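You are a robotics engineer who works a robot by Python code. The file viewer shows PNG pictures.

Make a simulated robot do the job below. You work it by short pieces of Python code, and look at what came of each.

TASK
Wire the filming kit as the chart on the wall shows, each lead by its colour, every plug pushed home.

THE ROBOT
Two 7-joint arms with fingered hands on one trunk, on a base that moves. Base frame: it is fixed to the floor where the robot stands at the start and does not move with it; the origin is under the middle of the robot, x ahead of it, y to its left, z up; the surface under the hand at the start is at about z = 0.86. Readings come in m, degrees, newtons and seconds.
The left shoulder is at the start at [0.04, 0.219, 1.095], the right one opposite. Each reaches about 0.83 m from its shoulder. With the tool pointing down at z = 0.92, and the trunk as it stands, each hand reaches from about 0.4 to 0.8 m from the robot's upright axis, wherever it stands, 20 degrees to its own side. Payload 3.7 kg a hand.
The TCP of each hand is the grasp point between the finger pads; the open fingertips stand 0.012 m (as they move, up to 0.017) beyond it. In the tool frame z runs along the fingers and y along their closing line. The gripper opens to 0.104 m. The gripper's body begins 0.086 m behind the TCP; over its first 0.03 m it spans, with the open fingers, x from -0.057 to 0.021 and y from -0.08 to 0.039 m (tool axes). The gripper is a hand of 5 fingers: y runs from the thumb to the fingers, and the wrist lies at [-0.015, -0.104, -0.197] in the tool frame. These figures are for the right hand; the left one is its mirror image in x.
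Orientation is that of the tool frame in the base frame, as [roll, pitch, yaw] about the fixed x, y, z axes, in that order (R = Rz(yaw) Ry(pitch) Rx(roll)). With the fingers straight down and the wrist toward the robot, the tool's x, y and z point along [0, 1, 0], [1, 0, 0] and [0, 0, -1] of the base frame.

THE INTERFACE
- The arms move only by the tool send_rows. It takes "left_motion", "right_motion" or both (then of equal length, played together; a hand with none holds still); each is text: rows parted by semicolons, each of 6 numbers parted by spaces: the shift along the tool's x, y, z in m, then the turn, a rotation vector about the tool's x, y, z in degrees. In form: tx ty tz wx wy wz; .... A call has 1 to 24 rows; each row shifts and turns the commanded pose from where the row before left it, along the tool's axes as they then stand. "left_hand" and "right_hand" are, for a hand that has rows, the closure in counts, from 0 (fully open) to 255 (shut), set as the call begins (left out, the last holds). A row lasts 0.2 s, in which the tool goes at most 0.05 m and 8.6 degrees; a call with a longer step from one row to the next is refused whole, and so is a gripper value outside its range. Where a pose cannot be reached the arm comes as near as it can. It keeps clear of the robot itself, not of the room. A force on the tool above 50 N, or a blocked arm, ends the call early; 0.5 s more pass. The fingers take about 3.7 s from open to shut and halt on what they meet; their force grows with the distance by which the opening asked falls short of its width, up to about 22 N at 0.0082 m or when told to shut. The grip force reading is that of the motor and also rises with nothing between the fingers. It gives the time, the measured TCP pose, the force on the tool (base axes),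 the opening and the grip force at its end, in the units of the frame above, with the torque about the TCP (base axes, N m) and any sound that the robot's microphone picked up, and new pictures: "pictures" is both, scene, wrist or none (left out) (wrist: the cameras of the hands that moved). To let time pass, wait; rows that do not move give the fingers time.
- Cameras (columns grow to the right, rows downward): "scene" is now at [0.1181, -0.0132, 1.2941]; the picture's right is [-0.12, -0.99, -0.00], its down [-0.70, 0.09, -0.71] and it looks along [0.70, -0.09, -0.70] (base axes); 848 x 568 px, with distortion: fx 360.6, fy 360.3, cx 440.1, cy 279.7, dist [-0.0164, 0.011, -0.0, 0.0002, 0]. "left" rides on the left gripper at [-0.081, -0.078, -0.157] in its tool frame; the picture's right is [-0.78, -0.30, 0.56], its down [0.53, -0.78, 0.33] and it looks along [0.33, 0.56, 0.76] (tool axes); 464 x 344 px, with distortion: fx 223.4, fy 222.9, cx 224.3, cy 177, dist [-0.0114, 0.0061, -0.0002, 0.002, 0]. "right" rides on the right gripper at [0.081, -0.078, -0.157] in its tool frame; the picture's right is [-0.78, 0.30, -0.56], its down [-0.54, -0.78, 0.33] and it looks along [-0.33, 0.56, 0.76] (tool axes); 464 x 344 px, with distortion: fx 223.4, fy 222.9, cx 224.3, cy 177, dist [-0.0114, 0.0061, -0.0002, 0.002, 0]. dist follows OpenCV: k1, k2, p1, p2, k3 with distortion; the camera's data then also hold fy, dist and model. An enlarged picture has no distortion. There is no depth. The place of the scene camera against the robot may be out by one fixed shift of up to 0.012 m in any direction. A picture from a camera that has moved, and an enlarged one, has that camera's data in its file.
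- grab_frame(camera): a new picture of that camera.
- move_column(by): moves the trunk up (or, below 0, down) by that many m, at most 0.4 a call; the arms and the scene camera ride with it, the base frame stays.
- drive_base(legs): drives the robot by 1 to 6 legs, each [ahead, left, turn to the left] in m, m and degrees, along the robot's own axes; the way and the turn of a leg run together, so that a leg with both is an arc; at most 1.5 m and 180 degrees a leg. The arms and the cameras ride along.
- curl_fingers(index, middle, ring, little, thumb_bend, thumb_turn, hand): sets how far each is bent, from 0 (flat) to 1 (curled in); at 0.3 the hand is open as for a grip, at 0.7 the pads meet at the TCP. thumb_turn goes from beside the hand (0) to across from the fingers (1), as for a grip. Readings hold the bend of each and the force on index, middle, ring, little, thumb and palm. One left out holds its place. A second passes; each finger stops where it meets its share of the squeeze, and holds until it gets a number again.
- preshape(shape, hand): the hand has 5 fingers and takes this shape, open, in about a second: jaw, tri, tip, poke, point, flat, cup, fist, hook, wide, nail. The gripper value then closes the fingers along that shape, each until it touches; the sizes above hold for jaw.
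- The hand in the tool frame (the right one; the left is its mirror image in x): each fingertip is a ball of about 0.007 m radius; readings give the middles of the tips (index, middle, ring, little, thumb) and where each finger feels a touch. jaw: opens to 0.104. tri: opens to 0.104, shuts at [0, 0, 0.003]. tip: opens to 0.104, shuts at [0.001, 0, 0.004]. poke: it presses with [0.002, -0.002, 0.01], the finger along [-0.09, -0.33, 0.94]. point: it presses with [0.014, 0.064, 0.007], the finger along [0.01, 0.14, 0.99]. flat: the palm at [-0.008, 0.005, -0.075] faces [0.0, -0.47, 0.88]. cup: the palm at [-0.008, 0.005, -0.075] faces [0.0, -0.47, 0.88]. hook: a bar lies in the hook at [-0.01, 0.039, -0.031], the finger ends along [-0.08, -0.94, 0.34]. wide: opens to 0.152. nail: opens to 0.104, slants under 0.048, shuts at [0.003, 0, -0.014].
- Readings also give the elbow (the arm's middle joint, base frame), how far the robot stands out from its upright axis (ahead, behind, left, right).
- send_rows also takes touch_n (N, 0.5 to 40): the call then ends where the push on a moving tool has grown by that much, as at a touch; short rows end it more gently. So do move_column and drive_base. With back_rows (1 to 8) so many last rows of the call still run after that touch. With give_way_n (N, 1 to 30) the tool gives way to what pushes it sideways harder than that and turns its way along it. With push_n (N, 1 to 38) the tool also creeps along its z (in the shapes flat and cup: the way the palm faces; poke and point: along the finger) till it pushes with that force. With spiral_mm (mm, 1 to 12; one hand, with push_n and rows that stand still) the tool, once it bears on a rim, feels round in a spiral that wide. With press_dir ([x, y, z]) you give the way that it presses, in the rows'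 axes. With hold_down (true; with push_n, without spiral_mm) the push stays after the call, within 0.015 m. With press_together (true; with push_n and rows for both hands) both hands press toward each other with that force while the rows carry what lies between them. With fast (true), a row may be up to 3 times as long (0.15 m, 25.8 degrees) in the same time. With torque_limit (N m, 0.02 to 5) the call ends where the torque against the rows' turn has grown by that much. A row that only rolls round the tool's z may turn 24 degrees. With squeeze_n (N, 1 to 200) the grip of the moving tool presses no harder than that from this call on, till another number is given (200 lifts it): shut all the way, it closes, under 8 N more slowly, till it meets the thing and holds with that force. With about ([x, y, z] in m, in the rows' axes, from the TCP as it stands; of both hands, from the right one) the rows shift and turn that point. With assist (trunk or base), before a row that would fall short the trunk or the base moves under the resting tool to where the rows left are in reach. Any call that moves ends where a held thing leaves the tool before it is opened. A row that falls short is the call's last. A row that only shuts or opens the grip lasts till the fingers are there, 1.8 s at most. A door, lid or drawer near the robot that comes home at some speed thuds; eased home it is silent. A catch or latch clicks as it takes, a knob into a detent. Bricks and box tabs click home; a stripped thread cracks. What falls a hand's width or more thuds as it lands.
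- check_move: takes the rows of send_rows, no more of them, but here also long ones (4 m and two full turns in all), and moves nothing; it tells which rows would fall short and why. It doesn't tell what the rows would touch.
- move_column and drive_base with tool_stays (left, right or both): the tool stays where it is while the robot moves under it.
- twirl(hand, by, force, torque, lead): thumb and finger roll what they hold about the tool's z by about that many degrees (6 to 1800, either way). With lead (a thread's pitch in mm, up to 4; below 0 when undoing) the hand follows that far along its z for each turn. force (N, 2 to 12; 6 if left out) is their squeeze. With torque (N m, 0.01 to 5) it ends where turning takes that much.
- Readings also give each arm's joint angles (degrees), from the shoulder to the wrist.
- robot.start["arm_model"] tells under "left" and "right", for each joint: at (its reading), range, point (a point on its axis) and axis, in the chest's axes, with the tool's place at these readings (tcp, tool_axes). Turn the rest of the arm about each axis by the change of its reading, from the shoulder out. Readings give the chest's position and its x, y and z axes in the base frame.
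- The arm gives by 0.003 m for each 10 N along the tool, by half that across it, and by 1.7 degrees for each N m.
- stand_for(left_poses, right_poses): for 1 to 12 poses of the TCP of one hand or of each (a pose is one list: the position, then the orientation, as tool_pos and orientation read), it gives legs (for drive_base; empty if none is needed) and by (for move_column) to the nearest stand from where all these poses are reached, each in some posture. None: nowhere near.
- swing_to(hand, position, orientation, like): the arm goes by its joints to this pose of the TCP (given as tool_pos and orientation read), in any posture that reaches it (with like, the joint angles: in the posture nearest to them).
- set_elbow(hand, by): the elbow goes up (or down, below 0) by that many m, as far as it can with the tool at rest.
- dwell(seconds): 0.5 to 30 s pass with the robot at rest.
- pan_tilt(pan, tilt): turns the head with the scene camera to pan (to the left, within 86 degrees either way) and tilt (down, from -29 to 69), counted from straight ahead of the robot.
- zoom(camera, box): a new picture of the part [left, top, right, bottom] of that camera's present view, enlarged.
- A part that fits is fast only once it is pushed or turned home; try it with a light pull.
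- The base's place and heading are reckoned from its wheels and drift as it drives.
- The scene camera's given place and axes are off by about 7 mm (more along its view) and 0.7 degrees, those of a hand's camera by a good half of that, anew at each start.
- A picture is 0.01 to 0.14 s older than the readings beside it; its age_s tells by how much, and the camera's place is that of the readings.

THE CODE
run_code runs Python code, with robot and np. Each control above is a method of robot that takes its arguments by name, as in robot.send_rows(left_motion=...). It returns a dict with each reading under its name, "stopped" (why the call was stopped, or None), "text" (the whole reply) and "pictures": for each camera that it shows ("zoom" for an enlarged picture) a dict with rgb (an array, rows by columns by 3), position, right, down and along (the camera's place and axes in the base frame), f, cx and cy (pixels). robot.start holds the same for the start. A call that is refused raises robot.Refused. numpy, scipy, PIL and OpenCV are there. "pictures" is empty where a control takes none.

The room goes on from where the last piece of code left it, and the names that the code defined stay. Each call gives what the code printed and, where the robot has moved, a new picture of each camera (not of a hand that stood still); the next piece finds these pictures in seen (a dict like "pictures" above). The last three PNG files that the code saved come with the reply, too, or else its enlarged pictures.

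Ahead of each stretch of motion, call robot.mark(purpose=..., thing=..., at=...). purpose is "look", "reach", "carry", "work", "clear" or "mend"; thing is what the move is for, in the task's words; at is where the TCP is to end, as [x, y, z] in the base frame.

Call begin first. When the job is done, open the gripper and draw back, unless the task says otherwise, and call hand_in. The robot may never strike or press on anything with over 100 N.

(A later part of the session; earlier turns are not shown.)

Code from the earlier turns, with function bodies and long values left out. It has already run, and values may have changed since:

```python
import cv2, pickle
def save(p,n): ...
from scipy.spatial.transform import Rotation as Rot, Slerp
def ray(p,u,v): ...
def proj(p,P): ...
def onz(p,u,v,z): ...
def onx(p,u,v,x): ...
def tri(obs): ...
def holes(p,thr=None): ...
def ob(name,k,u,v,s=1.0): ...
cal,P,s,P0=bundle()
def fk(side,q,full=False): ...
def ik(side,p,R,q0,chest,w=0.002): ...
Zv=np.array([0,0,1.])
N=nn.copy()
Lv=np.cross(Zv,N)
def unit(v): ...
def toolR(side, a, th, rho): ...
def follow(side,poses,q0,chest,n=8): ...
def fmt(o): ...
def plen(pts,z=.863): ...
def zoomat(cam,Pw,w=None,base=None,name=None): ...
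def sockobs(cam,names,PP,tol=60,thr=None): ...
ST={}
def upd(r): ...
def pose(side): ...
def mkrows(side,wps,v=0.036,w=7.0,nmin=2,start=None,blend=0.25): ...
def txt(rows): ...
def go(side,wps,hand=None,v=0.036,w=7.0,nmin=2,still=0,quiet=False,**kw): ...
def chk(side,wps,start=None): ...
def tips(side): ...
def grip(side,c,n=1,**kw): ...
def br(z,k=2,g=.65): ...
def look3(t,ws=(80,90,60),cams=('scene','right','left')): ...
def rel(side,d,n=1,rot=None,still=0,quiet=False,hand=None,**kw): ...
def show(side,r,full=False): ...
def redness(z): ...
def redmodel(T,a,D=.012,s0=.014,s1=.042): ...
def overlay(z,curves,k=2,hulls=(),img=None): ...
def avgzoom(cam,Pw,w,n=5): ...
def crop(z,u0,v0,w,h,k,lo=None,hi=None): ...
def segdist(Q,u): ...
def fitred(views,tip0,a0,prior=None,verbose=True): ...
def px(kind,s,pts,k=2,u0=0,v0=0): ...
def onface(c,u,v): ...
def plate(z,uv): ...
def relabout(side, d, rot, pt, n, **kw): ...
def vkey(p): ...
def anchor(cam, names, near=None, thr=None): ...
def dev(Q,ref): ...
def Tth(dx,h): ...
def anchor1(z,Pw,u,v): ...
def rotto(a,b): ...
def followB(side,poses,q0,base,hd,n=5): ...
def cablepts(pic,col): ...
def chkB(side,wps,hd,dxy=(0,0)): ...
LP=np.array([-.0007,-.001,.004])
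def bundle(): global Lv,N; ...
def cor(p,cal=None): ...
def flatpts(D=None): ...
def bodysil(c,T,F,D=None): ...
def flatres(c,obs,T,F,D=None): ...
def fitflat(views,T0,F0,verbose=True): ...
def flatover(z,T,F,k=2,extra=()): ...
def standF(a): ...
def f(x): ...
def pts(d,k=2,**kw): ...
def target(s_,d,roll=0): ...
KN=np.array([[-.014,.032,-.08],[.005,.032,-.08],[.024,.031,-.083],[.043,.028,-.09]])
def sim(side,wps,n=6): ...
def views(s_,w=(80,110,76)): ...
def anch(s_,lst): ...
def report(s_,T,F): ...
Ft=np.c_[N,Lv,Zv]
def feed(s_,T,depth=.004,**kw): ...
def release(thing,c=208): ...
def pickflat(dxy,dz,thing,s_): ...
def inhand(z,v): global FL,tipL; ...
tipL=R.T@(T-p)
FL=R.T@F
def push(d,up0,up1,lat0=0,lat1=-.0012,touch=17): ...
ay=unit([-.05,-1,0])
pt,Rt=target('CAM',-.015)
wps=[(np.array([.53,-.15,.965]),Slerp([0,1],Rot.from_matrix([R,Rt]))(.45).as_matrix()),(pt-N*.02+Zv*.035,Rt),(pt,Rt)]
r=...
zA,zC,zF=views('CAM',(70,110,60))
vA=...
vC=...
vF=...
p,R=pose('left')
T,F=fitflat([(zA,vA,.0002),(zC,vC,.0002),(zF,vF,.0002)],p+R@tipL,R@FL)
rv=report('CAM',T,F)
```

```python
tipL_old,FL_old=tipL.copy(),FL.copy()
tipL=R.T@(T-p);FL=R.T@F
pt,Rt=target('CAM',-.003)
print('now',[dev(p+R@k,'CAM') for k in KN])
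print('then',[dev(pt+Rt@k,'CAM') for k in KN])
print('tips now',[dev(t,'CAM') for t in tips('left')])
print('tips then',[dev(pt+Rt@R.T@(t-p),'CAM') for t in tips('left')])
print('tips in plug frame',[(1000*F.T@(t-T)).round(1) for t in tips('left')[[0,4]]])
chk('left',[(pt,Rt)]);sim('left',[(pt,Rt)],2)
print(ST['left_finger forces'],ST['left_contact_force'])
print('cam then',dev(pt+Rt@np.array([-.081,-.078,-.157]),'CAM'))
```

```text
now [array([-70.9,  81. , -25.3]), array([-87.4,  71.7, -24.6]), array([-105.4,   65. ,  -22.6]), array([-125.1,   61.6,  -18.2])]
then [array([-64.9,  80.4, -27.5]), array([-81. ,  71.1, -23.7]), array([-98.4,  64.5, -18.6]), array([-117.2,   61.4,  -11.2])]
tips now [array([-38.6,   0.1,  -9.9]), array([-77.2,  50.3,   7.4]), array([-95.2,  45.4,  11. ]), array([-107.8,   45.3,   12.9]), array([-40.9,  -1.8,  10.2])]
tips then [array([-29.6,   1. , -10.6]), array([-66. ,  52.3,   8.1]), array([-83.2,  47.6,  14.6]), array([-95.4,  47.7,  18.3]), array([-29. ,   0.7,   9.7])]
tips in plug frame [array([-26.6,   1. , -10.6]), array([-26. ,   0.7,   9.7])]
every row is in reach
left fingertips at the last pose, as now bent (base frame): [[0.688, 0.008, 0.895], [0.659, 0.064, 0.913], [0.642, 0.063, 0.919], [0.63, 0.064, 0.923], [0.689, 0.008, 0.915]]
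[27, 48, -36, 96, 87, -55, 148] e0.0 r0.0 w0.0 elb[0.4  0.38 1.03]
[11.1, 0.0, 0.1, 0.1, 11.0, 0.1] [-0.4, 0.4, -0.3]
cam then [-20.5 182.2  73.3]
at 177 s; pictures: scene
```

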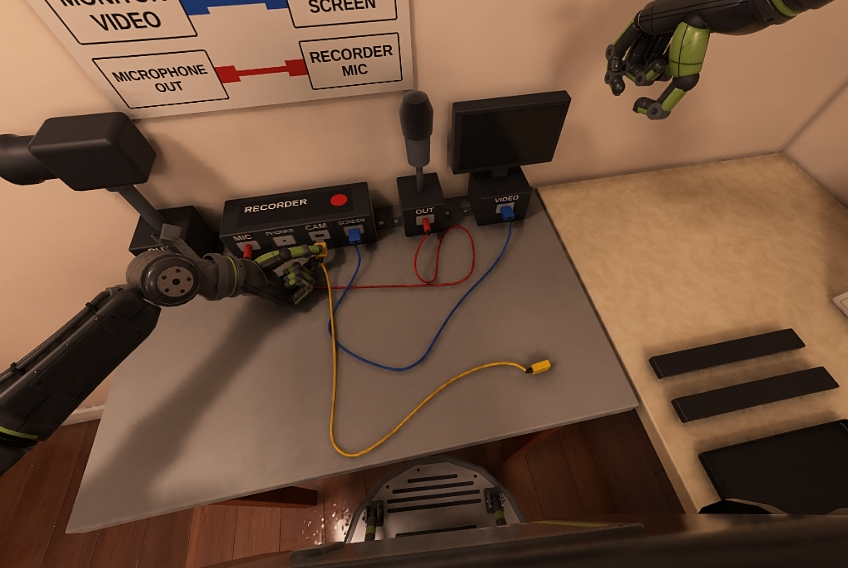

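```python
print({k:dev(P[k],'CAM') for k in P if len(P[k])==3})
z1=avgzoom('scene',P['CAM']+Lv*.12-N*.03,170,2);z2=avgzoom('right',P['CAM']+Lv*.10-N*.03,110,3);z3=avgzoom('left',P['CAM']+Lv*.08-N*.03,300,3)
save(br(z1,1),'a');save(br(z2),'b');save(br(z3),'c')
```

```text
{'CAM': array([0., 0., 0.]), 'MIC': array([  0. , 123.9,  -0.1]), 'PH': array([ 0. , 61.9, -0.1]), 'SCR': array([ -0.1, -62. ,   0. ]), 'VID': array([   0.1, -348.6,   -0.1]), 'b1b': array([-149.1,  -93.9,  -35.3]), 'b2b': array([-189.3,  -97.6,  -35.2]), 'cOUT': array([  0.1, 258.7,  -0.1]), 'mOUT': array([   0. , -193.8,   -0. ]), 'r1b': array([-91.1,  50.4, -38.8]), 'r1t': array([-99.8, 101.6, -38.9]), 'r2b': array([-130.1,   43.6,  -38.9]), 'r2t': array([-139.4,   94.4,  -38.7]), 'y1b': array([-264.6, -289.5,  -35.3]), 'y2b': array([-304.5, -293.9,  -35.4]), 'b1t': array([-145.5, -140.6,  -28.2]), 'b2t': array([-184.8, -144.3,  -29.9])}
at 177 s; pictures: a.png, b.png, c.png
```

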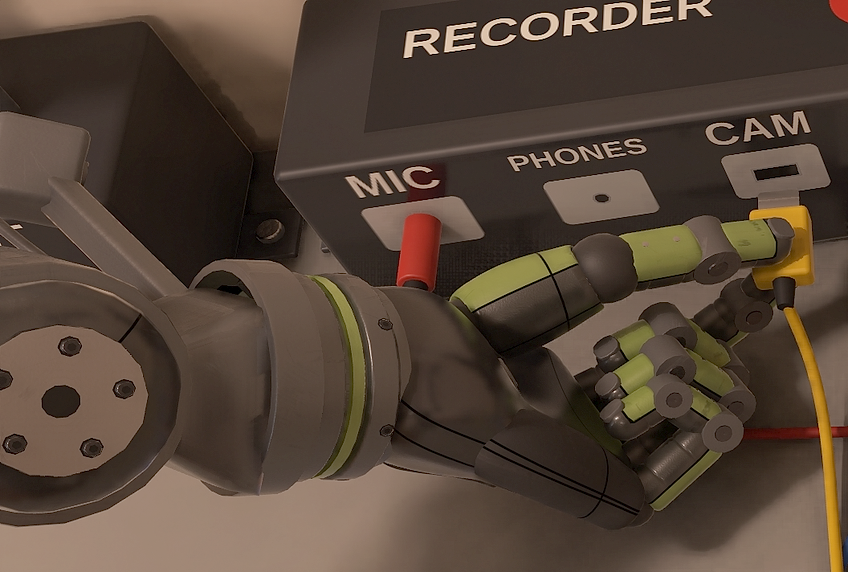

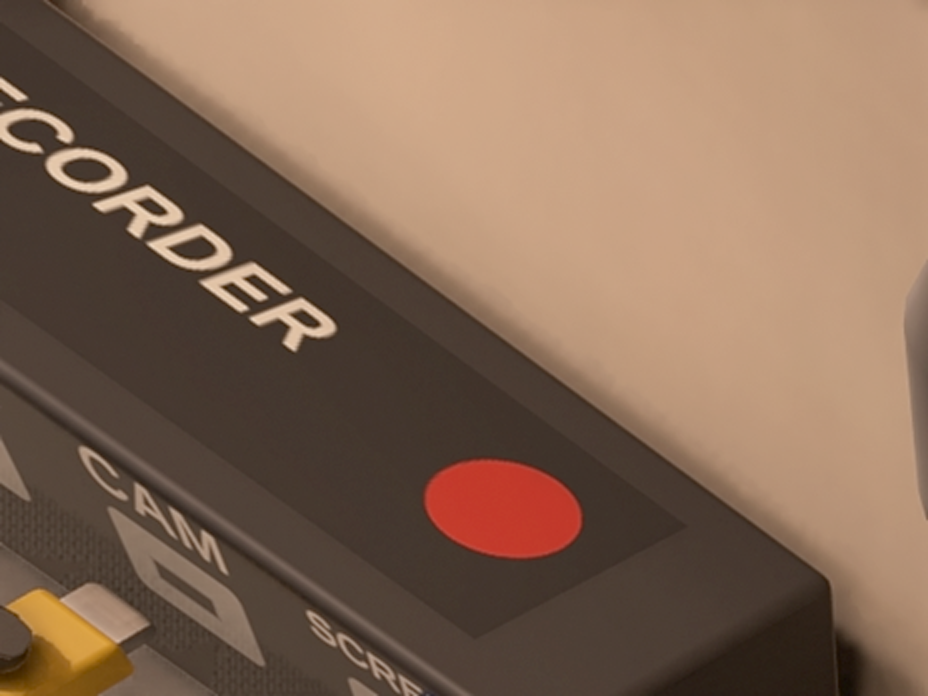

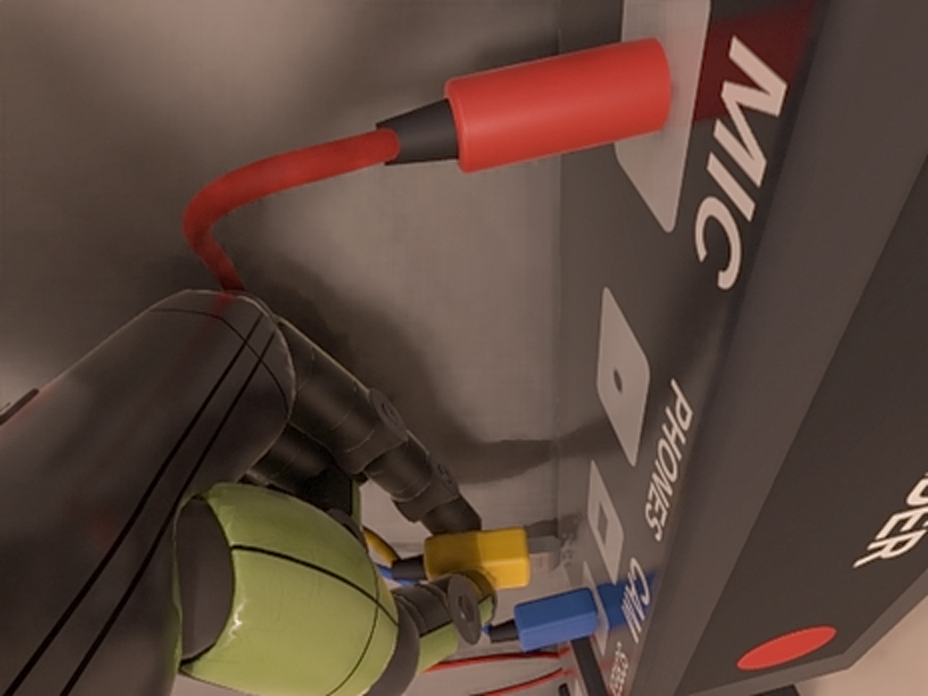

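```python
print(KN)
for d in (-.0138,-.003,.009,.013):
    pt,Rt=target('CAM',d)
    print(d,[(1000*Rt.T@(P['MIC']-N*a-pt)).round(0) for a in (.036,.048,.06)])
print('now',[(1000*R.T@(P['MIC']-N*a-p)).round(0) for a in (.036,.048,.06)])
# palm outline rays from left cam, and from the scene cam
c3=cor(z3);c1=cor(z1)
def ray(c,u,v): return unit(c['along']+c['right']*(u-c['cx'])/c['f']+c['down']*(v-c['cy'])/c['f'])
for uv in [(385,143),(452,125)]:
    d=ray(c3,uv[0]/2,uv[1]/2);t=(P['MIC'][2]-c3['position'][2])/d[2];print('boot',dev(c3['position']+d*t,'CAM'))
for uv in [(60,365),(130,318),(200,292),(260,300),(295,370)]:
    d=ray(c3,uv[0]/2,uv[1]/2)
    for xt in (-.02,-.012):
        t=(xt-(R.T@(c3['position']-p))[0])/(R.T@d)[0];Q=c3['position']+d*t;q=R.T@(Q-p);pt,Rt=target('CAM',.011)
        print(uv,xt,(q*1000).round(0),dev(Q,'MIC'),'end',dev(pt+Rt@q,'MIC'))
```

```text
[[-0.014  0.032 -0.08 ]
 [ 0.005  0.032 -0.08 ]
 [ 0.024  0.031 -0.083]
 [ 0.043  0.028 -0.09 ]]
-0.0138 [array([ -63.,   -4., -102.]), array([ -53.,   -2., -107.]), array([ -43.,    1., -113.])]
-0.003 [array([ -54.,   -2., -107.]), array([ -44.,    1., -112.]), array([ -34.,    3., -118.])]
0.009 [array([ -44.,    1., -112.]), array([ -34.,    3., -118.]), array([ -24.,    6., -124.])]
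0.013 [array([ -41.,    2., -114.]), array([ -30.,    4., -120.]), array([ -20.,    7., -126.])]
now [array([ -64.,    7., -103.]), array([ -54.,    8., -108.]), array([ -44.,    9., -114.])]
boot [-36.8 123.1  -0.1]
boot [-27.6 123.5  -0.1]
(60, 365) -0.02 [ -20.  -10. -120.] [-81.8  -7.6  20.4] end [-55.6  -4.8  16.4]
(60, 365) -0.012 [ -12.   -2. -116.] [-87.3 -14.9  11.8] end [-62.2 -12.8   9.3]
(130, 318) -0.02 [ -20.    4. -110.] [-78.2 -15.2   5.1] end [-54.2 -13.6   1.3]
(130, 318) -0.012 [ -12.   15. -105.] [-83.2 -23.5  -5.6] end [-60.5 -22.7  -7.8]
(200, 292) -0.02 [-20.  19. -97.] [-72.8 -26.1 -11.4] end [-51.1 -25.7 -14.8]
(200, 292) -0.012 [-12.  32. -89.] [-77.1 -35.8 -24.2] end [-57.  -36.5 -26. ]
(260, 300) -0.02 [-20.  28. -82.] [-66.3 -38.5 -20.9] end [-45.8 -38.8 -24.2]
(260, 300) -0.012 [-12.  41. -72.] [-69.7 -49.8 -35. ] end [-51.  -51.2 -36.7]
(295, 370) -0.02 [-20.  12. -76.] [-62.3 -44.5  -6.2] end [-39.6 -43.7  -9.8]
(295, 370) -0.012 [-12.  24. -66.] [-65.2 -56.6 -18.3] end [-44.  -56.7 -20.4]
at 177 s; pictures: none, as the robot has not moved
```

```python
pt,Rt=target('CAM',-.003)
robot.mark(purpose='carry',thing='yellow plug to the recorder CAM socket',at=pt.tolist())
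r=relabout('left',P['CAM']-N*.003-Zv*.0005-T,rv,T,5,squeeze_n=21)
zA,zC,zF=views('CAM',(70,100,60)); p,R=pose('left');T=p+R@tipL;F=R@FL;report('CAM',T,F)
save(br(zA,1),'a');save(br(zC),'b');save(br(zF),'c')
```

```text
stopped: None t 178.3
{'tool_pos': [0.686, 0.011, 0.9044], 'orientation': [-95.5, -11.6, -158.9], 'contact_force': [-0.8, -1.3, 0.5], 'moment': [0.02, -0.01, -0.01], 'finger_gap': 0.0049, 'grasp_force': 20.9, 'bend': [0.69, 1.0, 1.0, 1.0, 0.67, 1.0], 'finger forces': [21.1, 0.0, 0.0, 0.1, 21.0, 0.1], 'fingertips': [[-0.0012, 0.0081, 0.0042], [0.0078, -0.002, -0.0593], [0.026, -0.0044, -0.0641], [0.0371, -0.0053, -0.0703], [0.0037, -0.011, 0.0023]], 'touch': [[-0.0004, 0.0052, 0.0031], None, None, None, [0.0021, -0.0061, 0.0025]], 'joint angles': [26.3, 48.5, -35.8, 96.8, 86.6, -54.5, 148.9], 'elbow': [0.4012, 0.3757, 1.0294]}
tip [-4.5  1.1 -0.2] roll,pitch(down),yaw [ 0.1 -0.  -0.1]
at 178 s; pictures: scene, left, a.png, b.png, c.png
```

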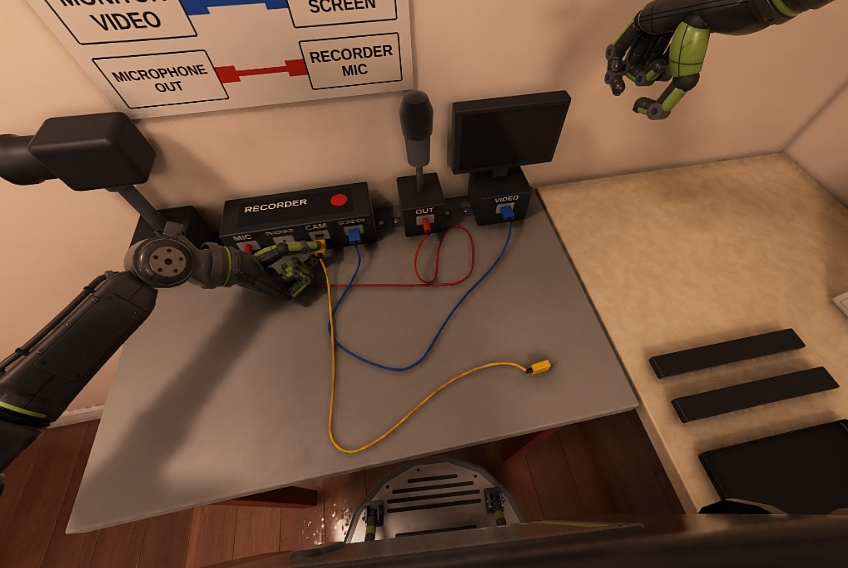

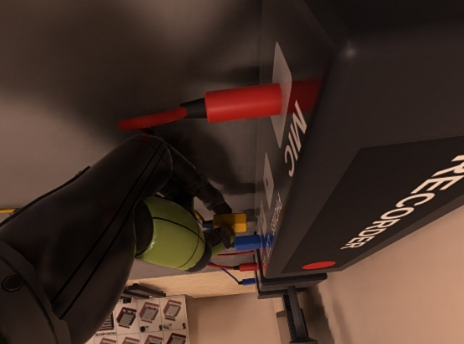

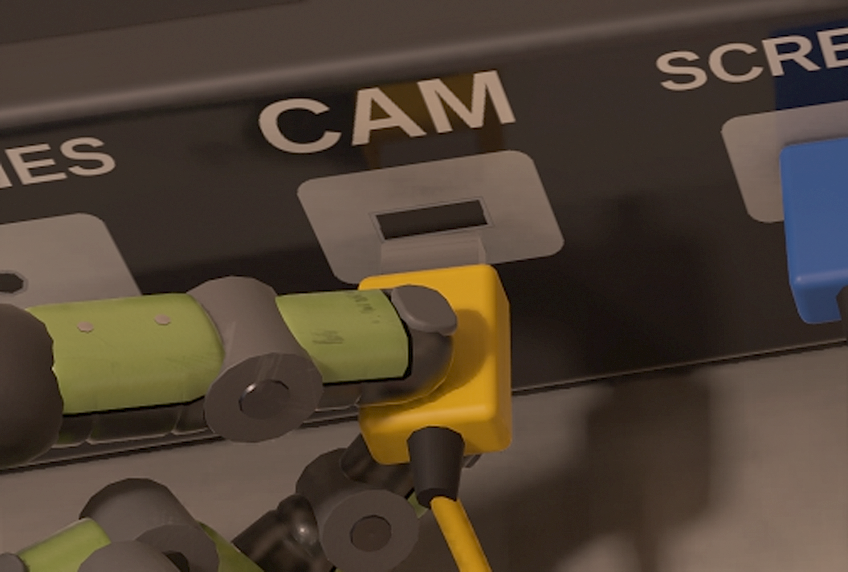

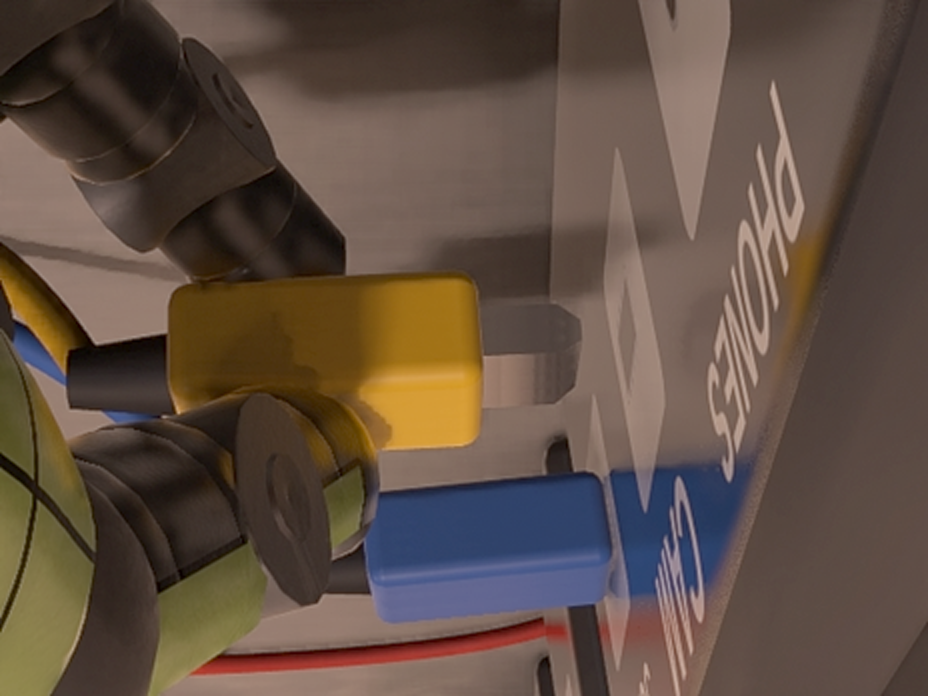

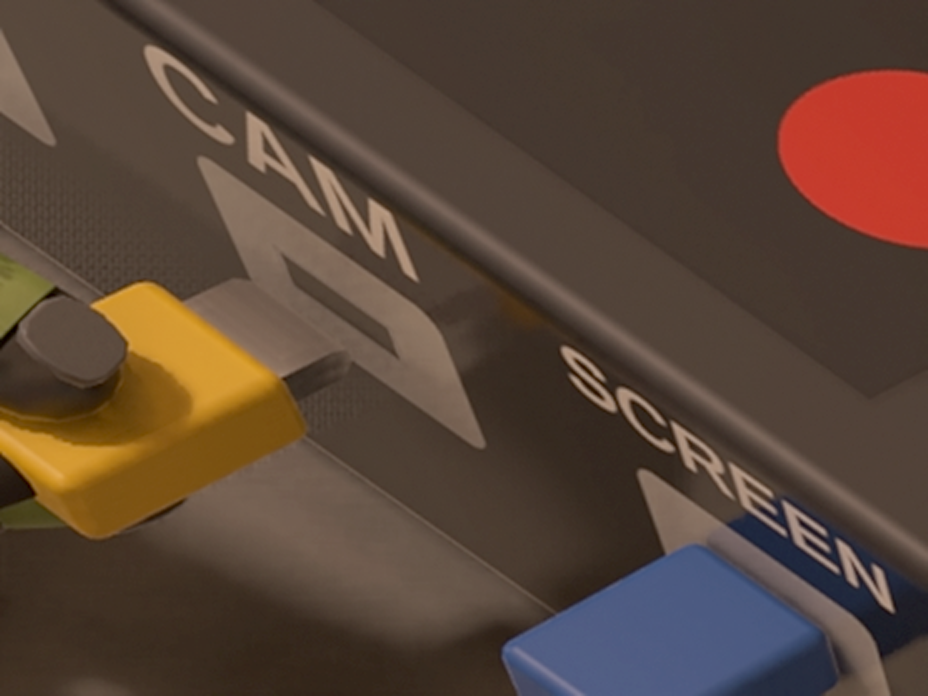

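```python
anch('CAM',[(zA,(431.5,219.5),1),(zC,(630,330),2),(zF,(337,302),2)])
vA=pts({'boot':(437,497)},1)+px('edge',('c++','r++'),[(381,262)],1)+px('edge',('c-+','r-+'),[(481,254)],1)+px('sil',0,[(380,276),(475,265),(504,285),(510,330),(511,430),(495,453),(390,462),(363,430)],1)
vC=px('sil',0,[(200,283),(300,277),(430,272),(473,283),(481,330),(482,400),(465,446),(400,449),(168,320),(172,390)],2)+pts({'t+-':(580,320),'t++':(581,341),'c+-':(558,304),'c-+':(556,403),'t-+':(574,388),'boot':(68,379)},2)+px('edge',('c+-','r+-'),[(490,306)],2)+px('edge',('c-+','r-+'),[(490,407)],2)+px('edge',('c++','r++'),[(490,355),(545,353)],2)
vF=px('sil',0,[(110,294),(145,282),(303,425),(280,447),(130,527),(90,538),(40,500)],2)+pts({'c++':(226,281),'t++':(247,279),'t-+':(346,351),'c--':(335,383)},2)
T,F=fitflat([(zA,vA,.0002),(zC,vC,.0002),(zF,vF,.0002)],p+R@tipL,R@FL); rv=report('CAM',T,F);print(rv)
z1=avgzoom('scene',P['CAM']+Lv*.22+Zv*.05,150,2)
save(br(z1,1),'a');save(flatover(zC,T,F,2),'b');save(flatover(zF,T,F,2),'c')
```

```text
Traceback (most recent call last):
  File "code101", line 1, in <module>
    anch('CAM',[(zA,(431.5,219.5),1),(zC,(630,330),2),(zF,(337,302),2)])
    ~~~~^^^^^^^^^^^^^^^^^^^^^^^^^^^^^^^^^^^^^^^^^^^^^^^^^^^^^^^^^^^^^^^^
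  File "code78", line 4, in anch
    u,v=(np.array(uv)+.5)/k-.5;anchor1(z,P[s_],u,v)
                               ~~~~~~~^^^^^^^^^^^^^
  File "code59", line 3, in anchor1
    k=vkey(z);VS.pop(k,None);o,d=ray(cor(z),u,v);VS[k]=(np.eye(3)-np.outer(d,d))@(Pw-o);print('shift',VS[k]*1000)
                             ^^^
ValueError: too many values to unpack (expected 2)
at 178 s; pictures: none, as the robot has not moved
```

```python
def ray(p,u,v):
    fx=p['f'];fy=p.get('fy',fx)
    if 'dist' in p:
        K=np.array([[fx,0,p['cx']],[0,fy,p['cy']],[0,0,1.]])
        x,y=cv2.undistortPoints(np.array([[[u,v]]],float),K,np.array(p['dist'],float))[0,0]
    else: x=(u-p['cx'])/fx;y=(v-p['cy'])/fy
    d=x*np.array(p['right'])+y*np.array(p['down'])+np.array(p['along'])
    return np.array(p['position'],float),d/np.linalg.norm(d)
anch('CAM',[(zA,(431.5,219.5),1),(zC,(630,330),2),(zF,(337,302),2)])
vA=pts({'boot':(437,497)},1)+px('edge',('c++','r++'),[(381,262)],1)+px('edge',('c-+','r-+'),[(481,254)],1)+px('sil',0,[(380,276),(475,265),(504,285),(510,330),(511,430),(495,453),(390,462),(363,430)],1)
vC=px('sil',0,[(200,283),(300,277),(430,272),(473,283),(481,330),(482,400),(465,446),(400,449),(168,320),(172,390)],2)+pts({'t+-':(580,320),'t++':(581,341),'c+-':(558,304),'c-+':(556,403),'t-+':(574,388),'boot':(68,379)},2)+px('edge',('c+-','r+-'),[(490,306)],2)+px('edge',('c-+','r-+'),[(490,407)],2)+px('edge',('c++','r++'),[(490,355),(545,353)],2)
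vF=px('sil',0,[(110,294),(145,282),(303,425),(280,447),(130,527),(90,538),(40,500)],2)+pts({'c++':(226,281),'t++':(247,279),'t-+':(346,351),'c--':(335,383)},2)
T,F=fitflat([(zA,vA,.0002),(zC,vC,.0002),(zF,vF,.0002)],p+R@tipL,R@FL); rv=report('CAM',T,F);print(rv)
z1=avgzoom('scene',P['CAM']+Lv*.22+Zv*.05,150,2)
save(br(z1,1),'a');save(flatover(zC,T,F,2),'b');save(flatover(zF,T,F,2),'c')
```

```text
shift [0.1778 0.035  0.1716]
shift [ 0.1516 -0.1662  0.4093]
shift [-0.9183 -0.2714 -0.7585]
res [ 0.3  0.7  0.4  0.2 -0.1  1.4 -1.4 -0.1  0.4  0.3 -0.8 -2.   2.5 -0.6 -2.2  0.9 -0.2  0.9  0.2  0.7 -0.  -1.6  0.5  0.2  1.3  1.3  0.2 -0.7 -0.3  0.1  0.4
  0.8 -0.9 -0.2 -1.   0.3  0.4 -1.   0.9 -0.2  0.4 -0.2  0.2 -0.1 -1.7 -0.5 -1.6 -0.5 -0.4 -0.2 -0.4  1.6 -0.9 -2.2  0.6 -1.2  4.   2.7 -4.6 -2.5  2.  -2.3] sd mm [0.2 0.2 0.2] deg [0.5 0.3 0.3] shifts [ 0.1  0.1  0.1  0.2 -0.   0.2 -0.3 -0.1 -0.3]
tip [-5.2 -0.8  1.2] roll,pitch(down),yaw [ 1.8 -3.2 -1.5]
[-1.3055  3.4312  1.4775]
at 178 s; pictures: a.png, b.png, c.png
```

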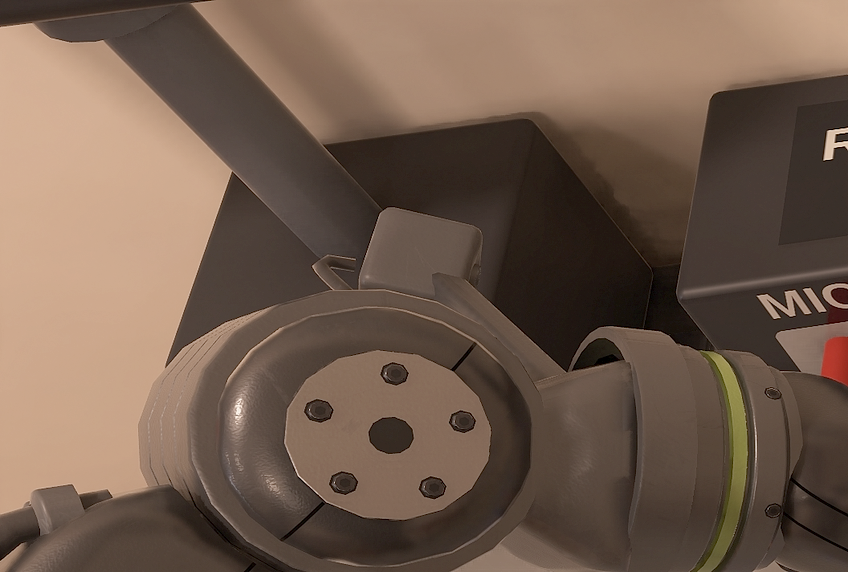

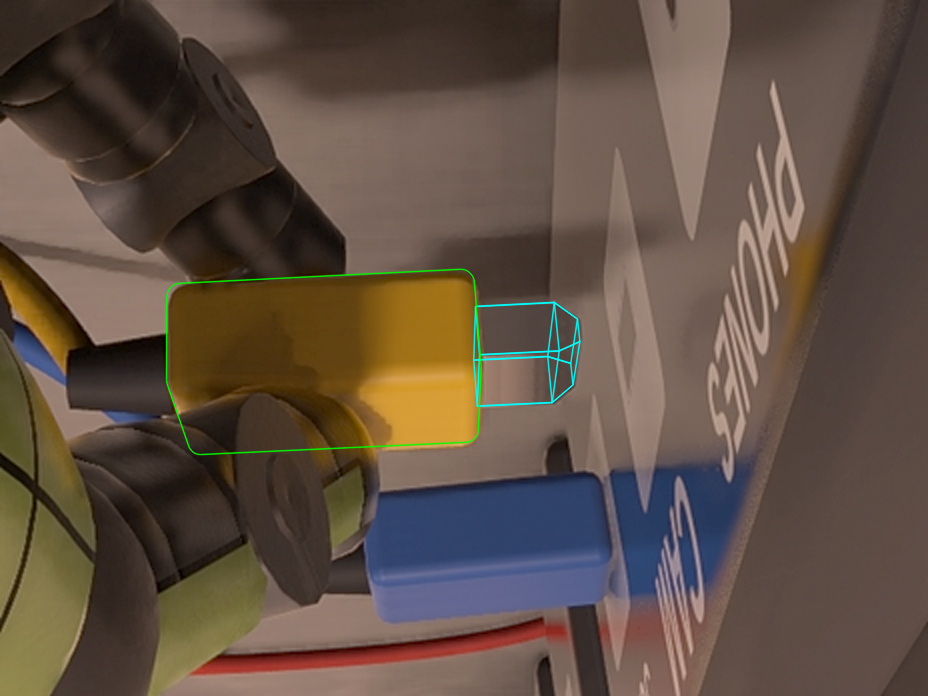

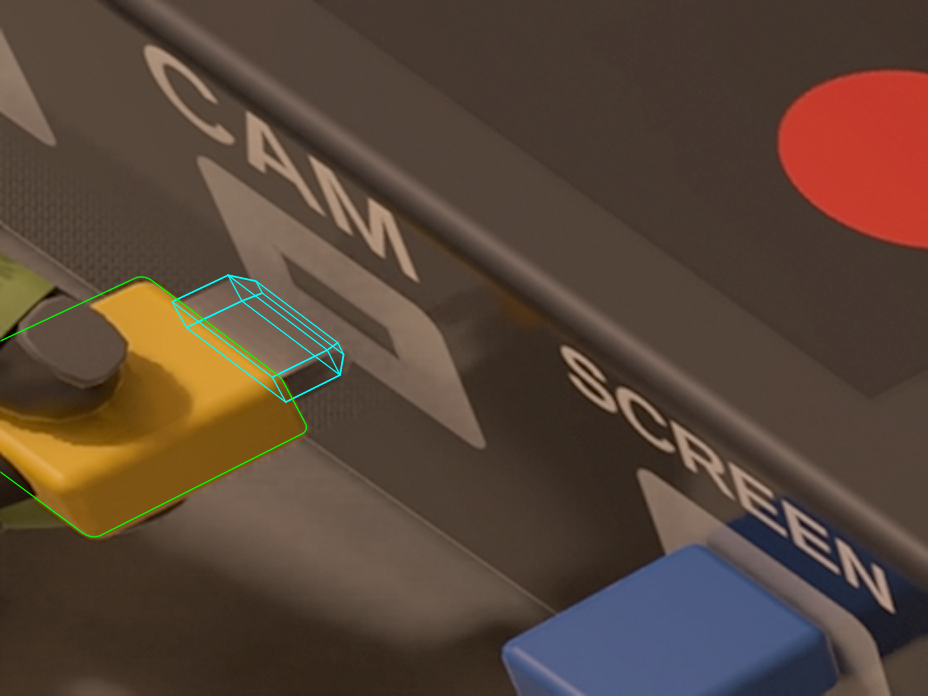

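```python
tipL=R.T@(T-p);FL=R.T@F
robot.mark(purpose='work',thing='yellow plug into the recorder CAM socket',at=(p+N*.016).tolist())
r=feed('CAM',T,touch_n=4)
zA,zC,zF=views('CAM',(70,100,60)); p,R=pose('left');report('CAM',p+R@tipL,R@FL)
save(br(zA,1),'a');save(br(zC),'b');save(br(zF),'c')
```

```text
stopped: None t 179.6
{'tool_pos': [0.6949, 0.0113, 0.9022], 'orientation': [-95.5, -11.5, -158.9], 'contact_force': [-3.4, 1.1, -1.8], 'moment': [0.03, 0.02, -0.04], 'finger_gap': 0.0049, 'grasp_force': 20.7, 'bend': [0.69, 1.0, 1.0, 1.0, 0.67, 1.0], 'finger forces': [21.6, 0.0, 0.0, 0.0, 20.6, 0.1], 'fingertips': [[-0.0012, 0.0081, 0.0042], [0.0078, -0.002, -0.0593], [0.026, -0.0044, -0.0641], [0.0371, -0.0053, -0.0703], [0.0041, -0.01, 0.0024]], 'touch': [[0.0007, 0.005, 0.0042], None, None, None, [0.0039, -0.0061, 0.0018]], 'joint angles': [27.6, 47.5, -35.9, 94.4, 87.1, -55.5, 147.5], 'elbow': [0.4032, 0.37, 1.0282]}
tip [ 3.5  0.8 -1. ] roll,pitch(down),yaw [ 1.9 -3.3 -1.5]
at 180 s; pictures: scene, left, a.png, b.png, c.png
```

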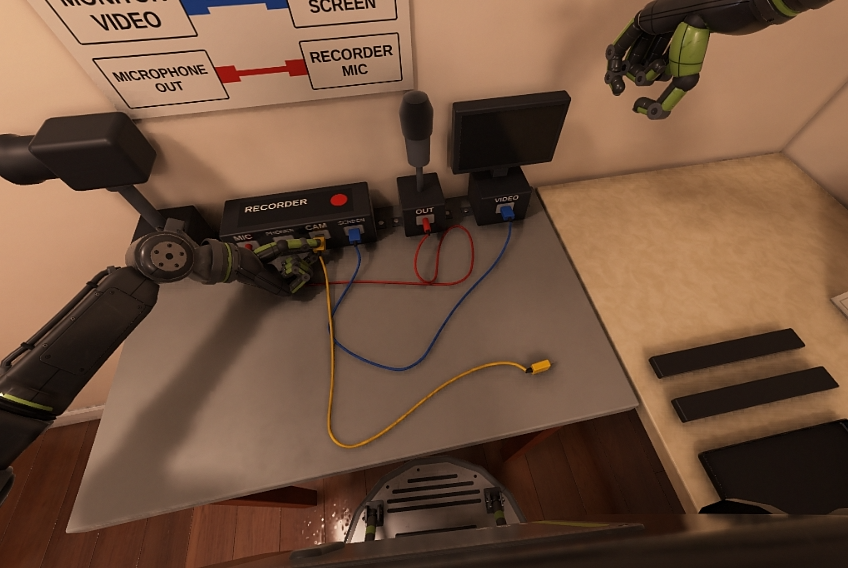

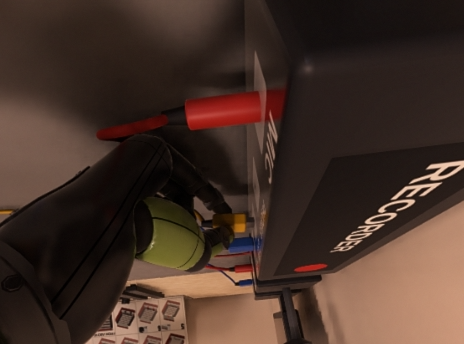

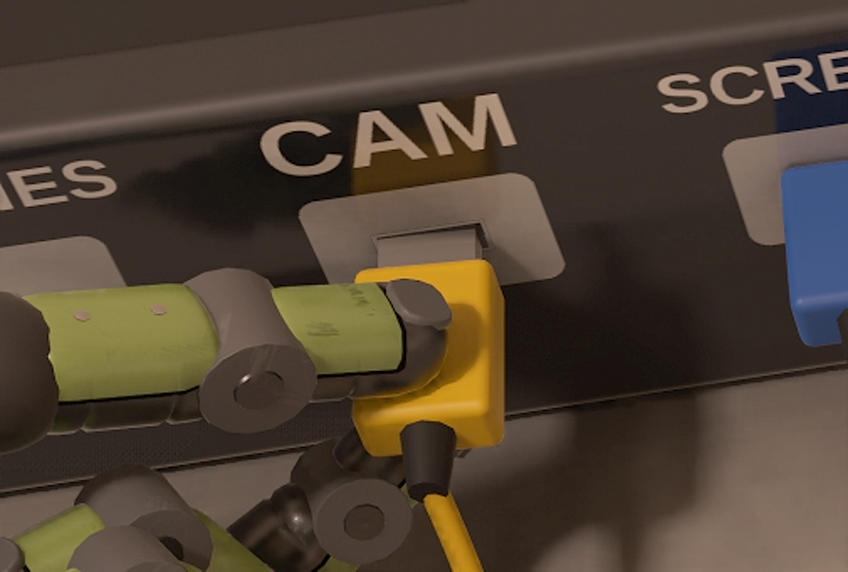

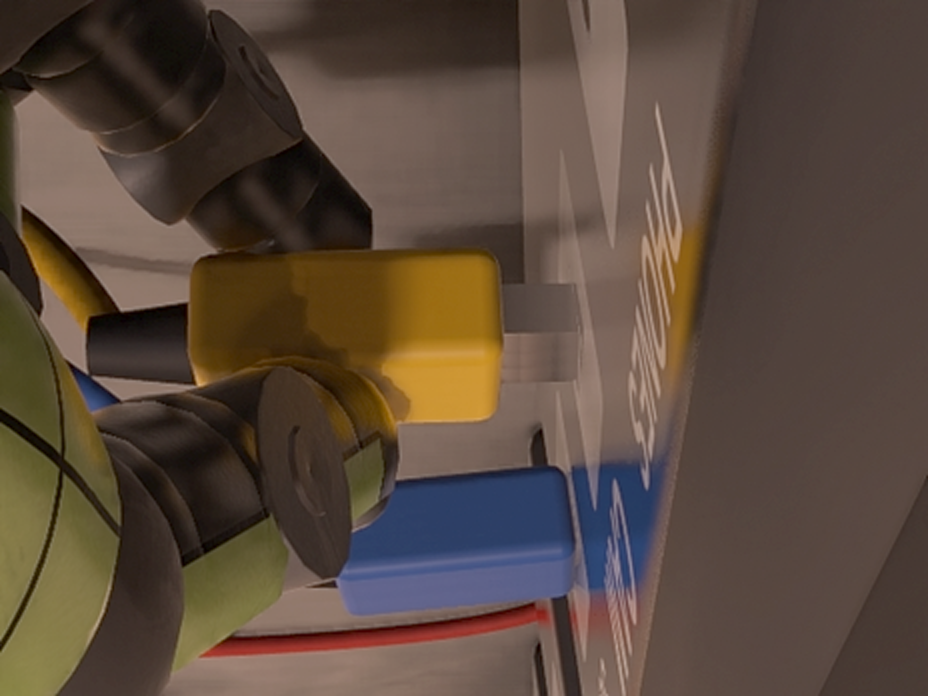

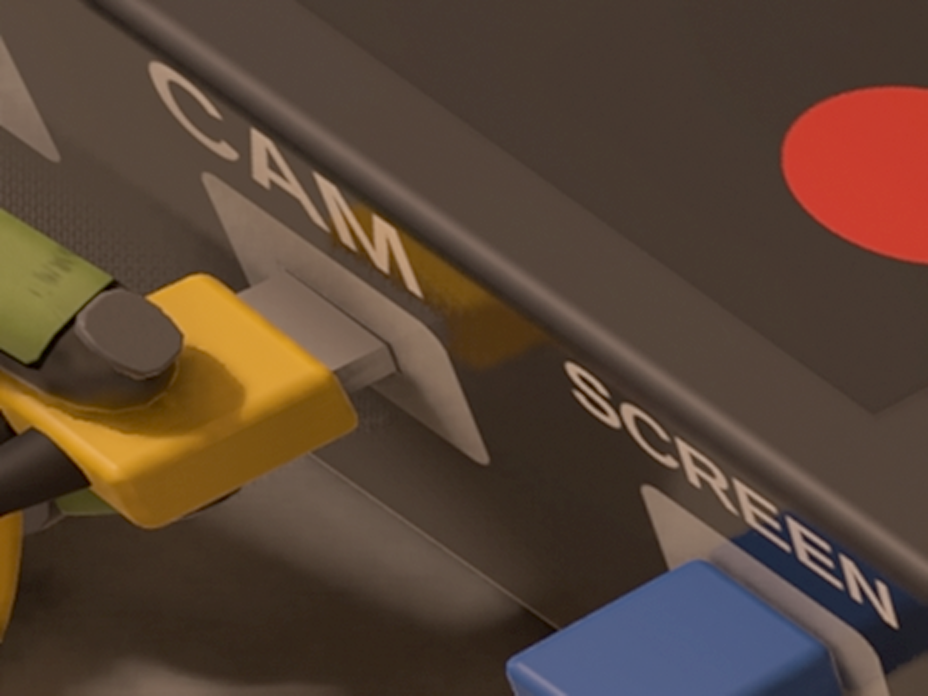

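```python
r=push(.016,.002,.002);print([l for l in r['text'].split('\n') if 'heard' in l])
zA,zC,zF=views('CAM',(70,100,60)); p,R=pose('left');report('CAM',p+R@tipL,R@FL)
save(br(zA,1),'a');save(br(zC),'b');save(br(zF),'c')
```

```text
stopped: None t 181.0
{'tool_pos': [0.7049, 0.0096, 0.9031], 'orientation': [-96.0, -12.0, -159.1], 'contact_force': [-12.6, 5.3, -3.9], 'moment': [-0.01, 0.06, -0.03], 'finger_gap': 0.0056, 'grasp_force': 21.3, 'bend': [0.67, 1.0, 1.0, 1.0, 0.67, 1.0], 'finger forces': [22.2, 0.1, 0.0, 0.0, 20.9, 0.0], 'fingertips': [[-0.0003, 0.01, 0.004], [0.0078, -0.002, -0.0593], [0.026, -0.0044, -0.0641], [0.0371, -0.0053, -0.0703], [0.0087, -0.0074, -0.0006]], 'touch': [[0.0001, 0.0075, 0.0046], None, None, None, [0.0059, -0.0037, 0.0009]], 'joint angles': [30.0, 45.8, -36.3, 90.9, 87.7, -57.5, 146.1], 'elbow': [0.4141, 0.3605, 1.0268]}
[]
tip [13.7  0.5 -0.4] roll,pitch(down),yaw [ 2.  -2.6 -1.8]
at 181 s; pictures: scene, left, a.png, b.png, c.png
```

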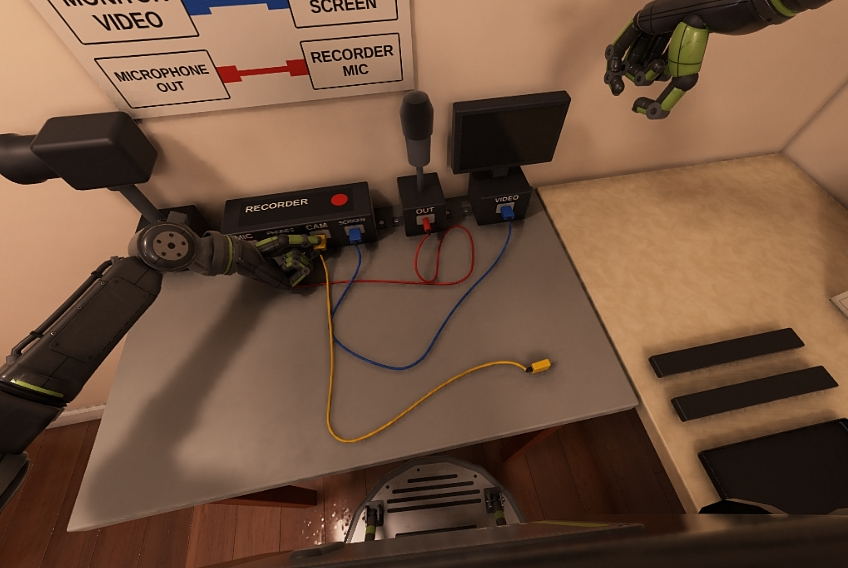

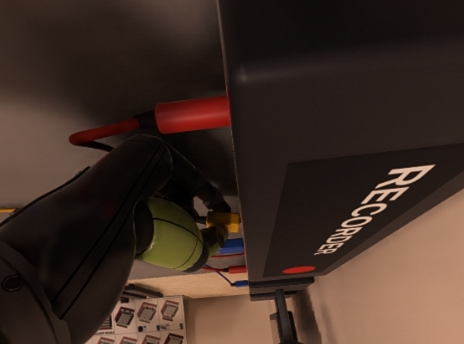

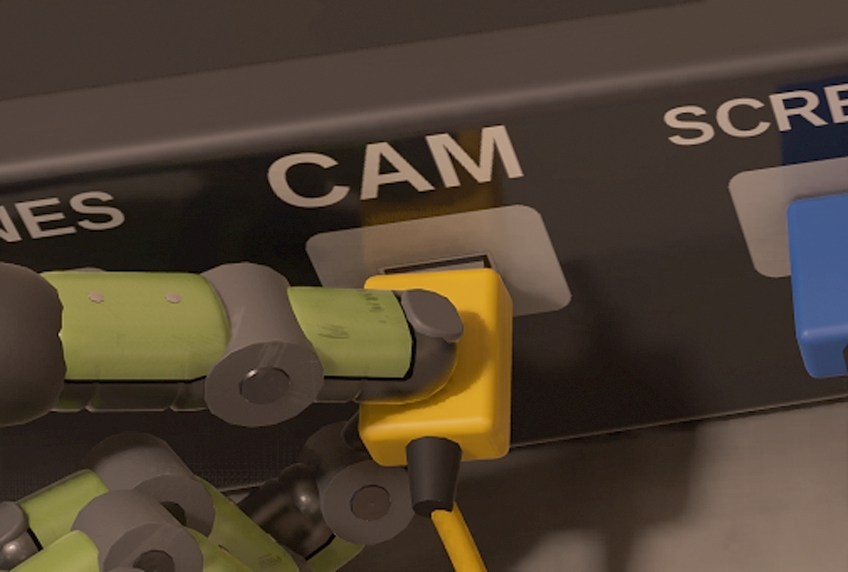

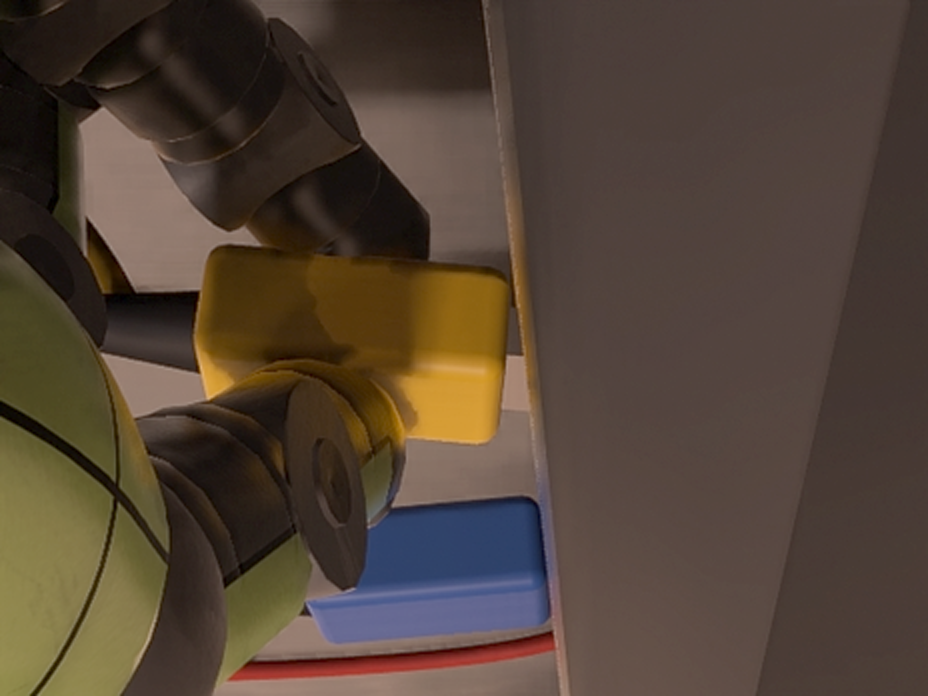

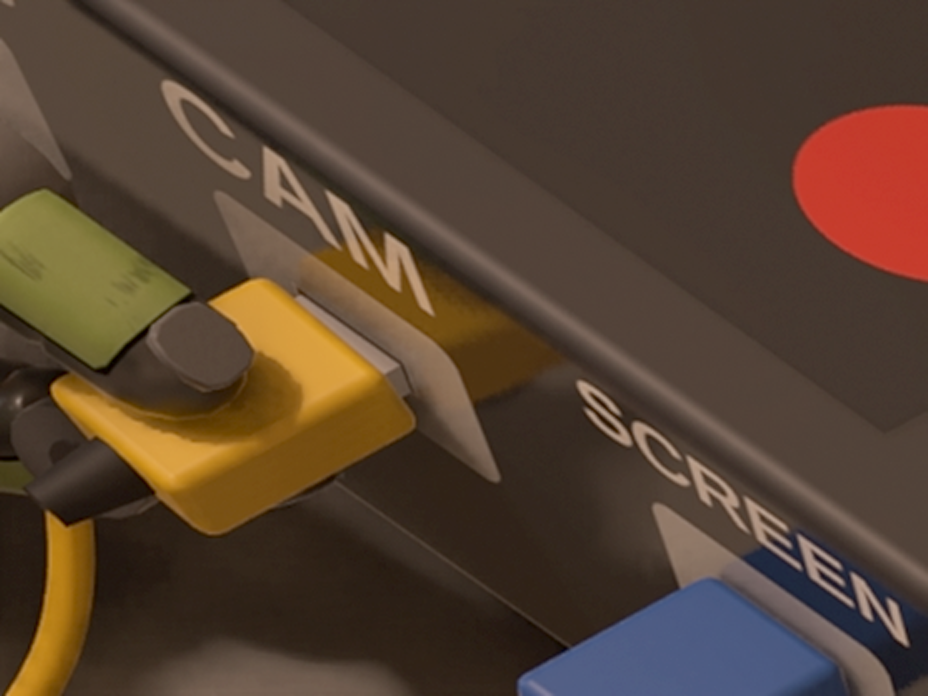

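```python
vA=pts({'boot':(434,505)},1)+px('sil',0,[(380,276),(480,268),(505,289),(512,330),(510,430),(495,459),(390,466),(360,430)],1)
vC=px('sil',0,[(235,246),(330,254),(480,266),(509,300),(500,400),(470,443),(420,438),(200,290),(200,370)],2)
vF=px('sil',0,[(225,293),(262,279),(413,425),(380,447),(250,517),(210,534),(170,510),(52,385)],2)+pts({'boot':(48,503)},2)
T,F=fitflat([(zA,vA,.0002),(zC,vC,.0005),(zF,vF,.0002)],P['CAM']+N*.006,Ft); rv=report('CAM',T,F)
print([dev(t,'CAM') for t in tips('left')[[0,4]]]);print(flatpts()[0])
z3=avgzoom('left',P['MIC']-N*.04,200,3);save(br(z3),'c')
```

```text
res [-0.9 -0.4 -0.9 -0.1  1.3  0.5  0.3 -0.9  0.6 -0.6  2.4  0.3 -1.6  2.9 -0.7  0.6 -0.2 -0.1  0.2  0.5 -0.4  0.2 -0.  -0.3 -0.2  0.3  0.7  0.6 -0.4 -0.  -0.8
 -0.1 -1.1 -1.7  0.8 -1.1 -0.8  1.7] sd mm [0.3 0.2 0.4] deg [0.6 0.5 0.3] shifts [-0.2 -0.1 -0.2  1.4 -0.4  0.3  0.1  0.1  0.1]
tip [ 6.4 -0.5  1.5] roll,pitch(down),yaw [ 0.2 -9.7 -4.5]
[array([-14.2,   3.4, -12.6]), array([-20. ,   3.3,   6.6])]
{'t++': array([0.    , 0.0058, 0.001 ]), 'c++': array([-0.002 ,  0.007 ,  0.0022]), 'r++': array([-0.009 ,  0.007 ,  0.0022]), 't+-': array([ 0.    ,  0.0058, -0.001 ]), 'c+-': array([-0.002 ,  0.007 , -0.0022]), 'r+-': array([-0.009 ,  0.007 , -0.0022]), 't-+': array([ 0.    , -0.0058,  0.001 ]), 'c-+': array([-0.002 , -0.007 ,  0.0022]), 'r-+': array([-0.009 , -0.007 ,  0.0022]), 't--': array([ 0.    , -0.0058, -0.001 ]), 'c--': array([-0.002 , -0.007 , -0.0022]), 'r--': array([-0.009 , -0.007 , -0.0022]), 'boot': array([-0.0465,  0.    ,  0.    ])}
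at 181 s; pictures: c.png
```

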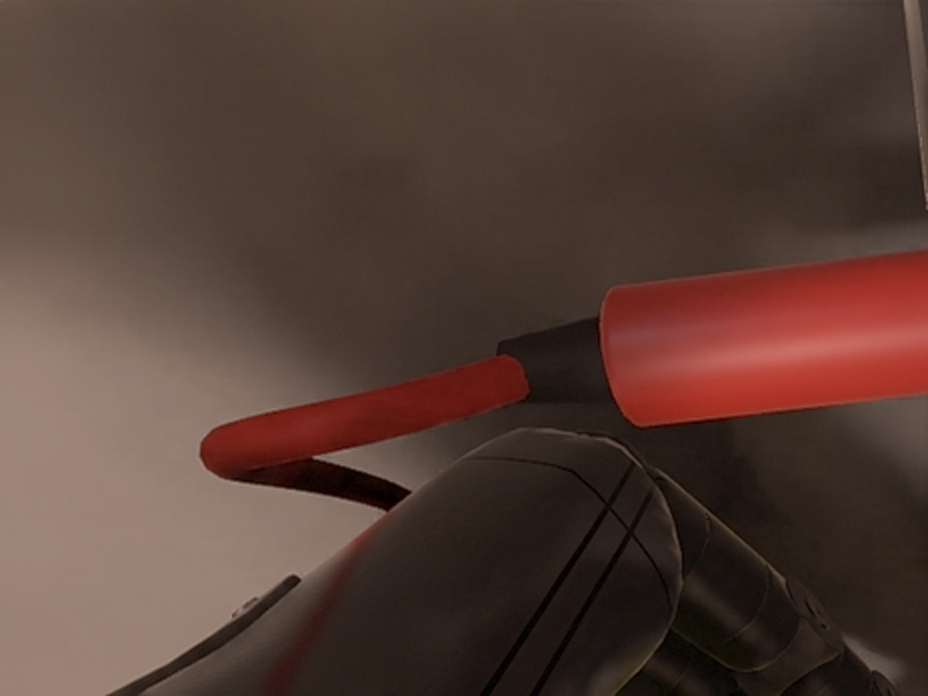

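```python
r=push(.004,.0035,.0003,lat0=-.002,lat1=-.0003,touch=9);print([l for l in r['text'].split('\n') if 'heard' in l])
zA,zC,zF=views('CAM',(70,100,60)); p,R=pose('left');report('CAM',p+R@tipL,R@FL)
save(br(zA,1),'a');save(br(zC),'b');save(br(zF),'c')
```

```text
stopped: None t 182.3
{'tool_pos': [0.7058, 0.0072, 0.9036], 'orientation': [-96.3, -12.2, -159.1], 'contact_force': [-15.9, 5.2, -5.6], 'moment': [0.05, 0.13, 0.03], 'finger_gap': 0.0057, 'grasp_force': 20.7, 'bend': [0.66, 1.0, 1.0, 1.0, 0.67, 1.0], 'finger forces': [22.8, 0.0, 0.1, 0.0, 19.5, 0.1], 'fingertips': [[-0.0009, 0.0109, 0.0033], [0.0078, -0.002, -0.0593], [0.026, -0.0044, -0.0641], [0.0371, -0.0053, -0.0703], [0.0087, -0.0074, -0.0006]], 'touch': [[-0.0001, 0.0066, 0.0031], None, None, None, [0.0064, -0.0021, 0.0011]], 'joint angles': [30.6, 45.4, -36.5, 90.6, 87.5, -58.0, 146.7], 'elbow': [0.4132, 0.3604, 1.0286]}
['heard: snap']
['heard: snap']
tip [14.9 -1.8 -0.1] roll,pitch(down),yaw [ 2.2 -2.3 -1.9]
at 182 s; pictures: scene, a.png, b.png, c.png
```

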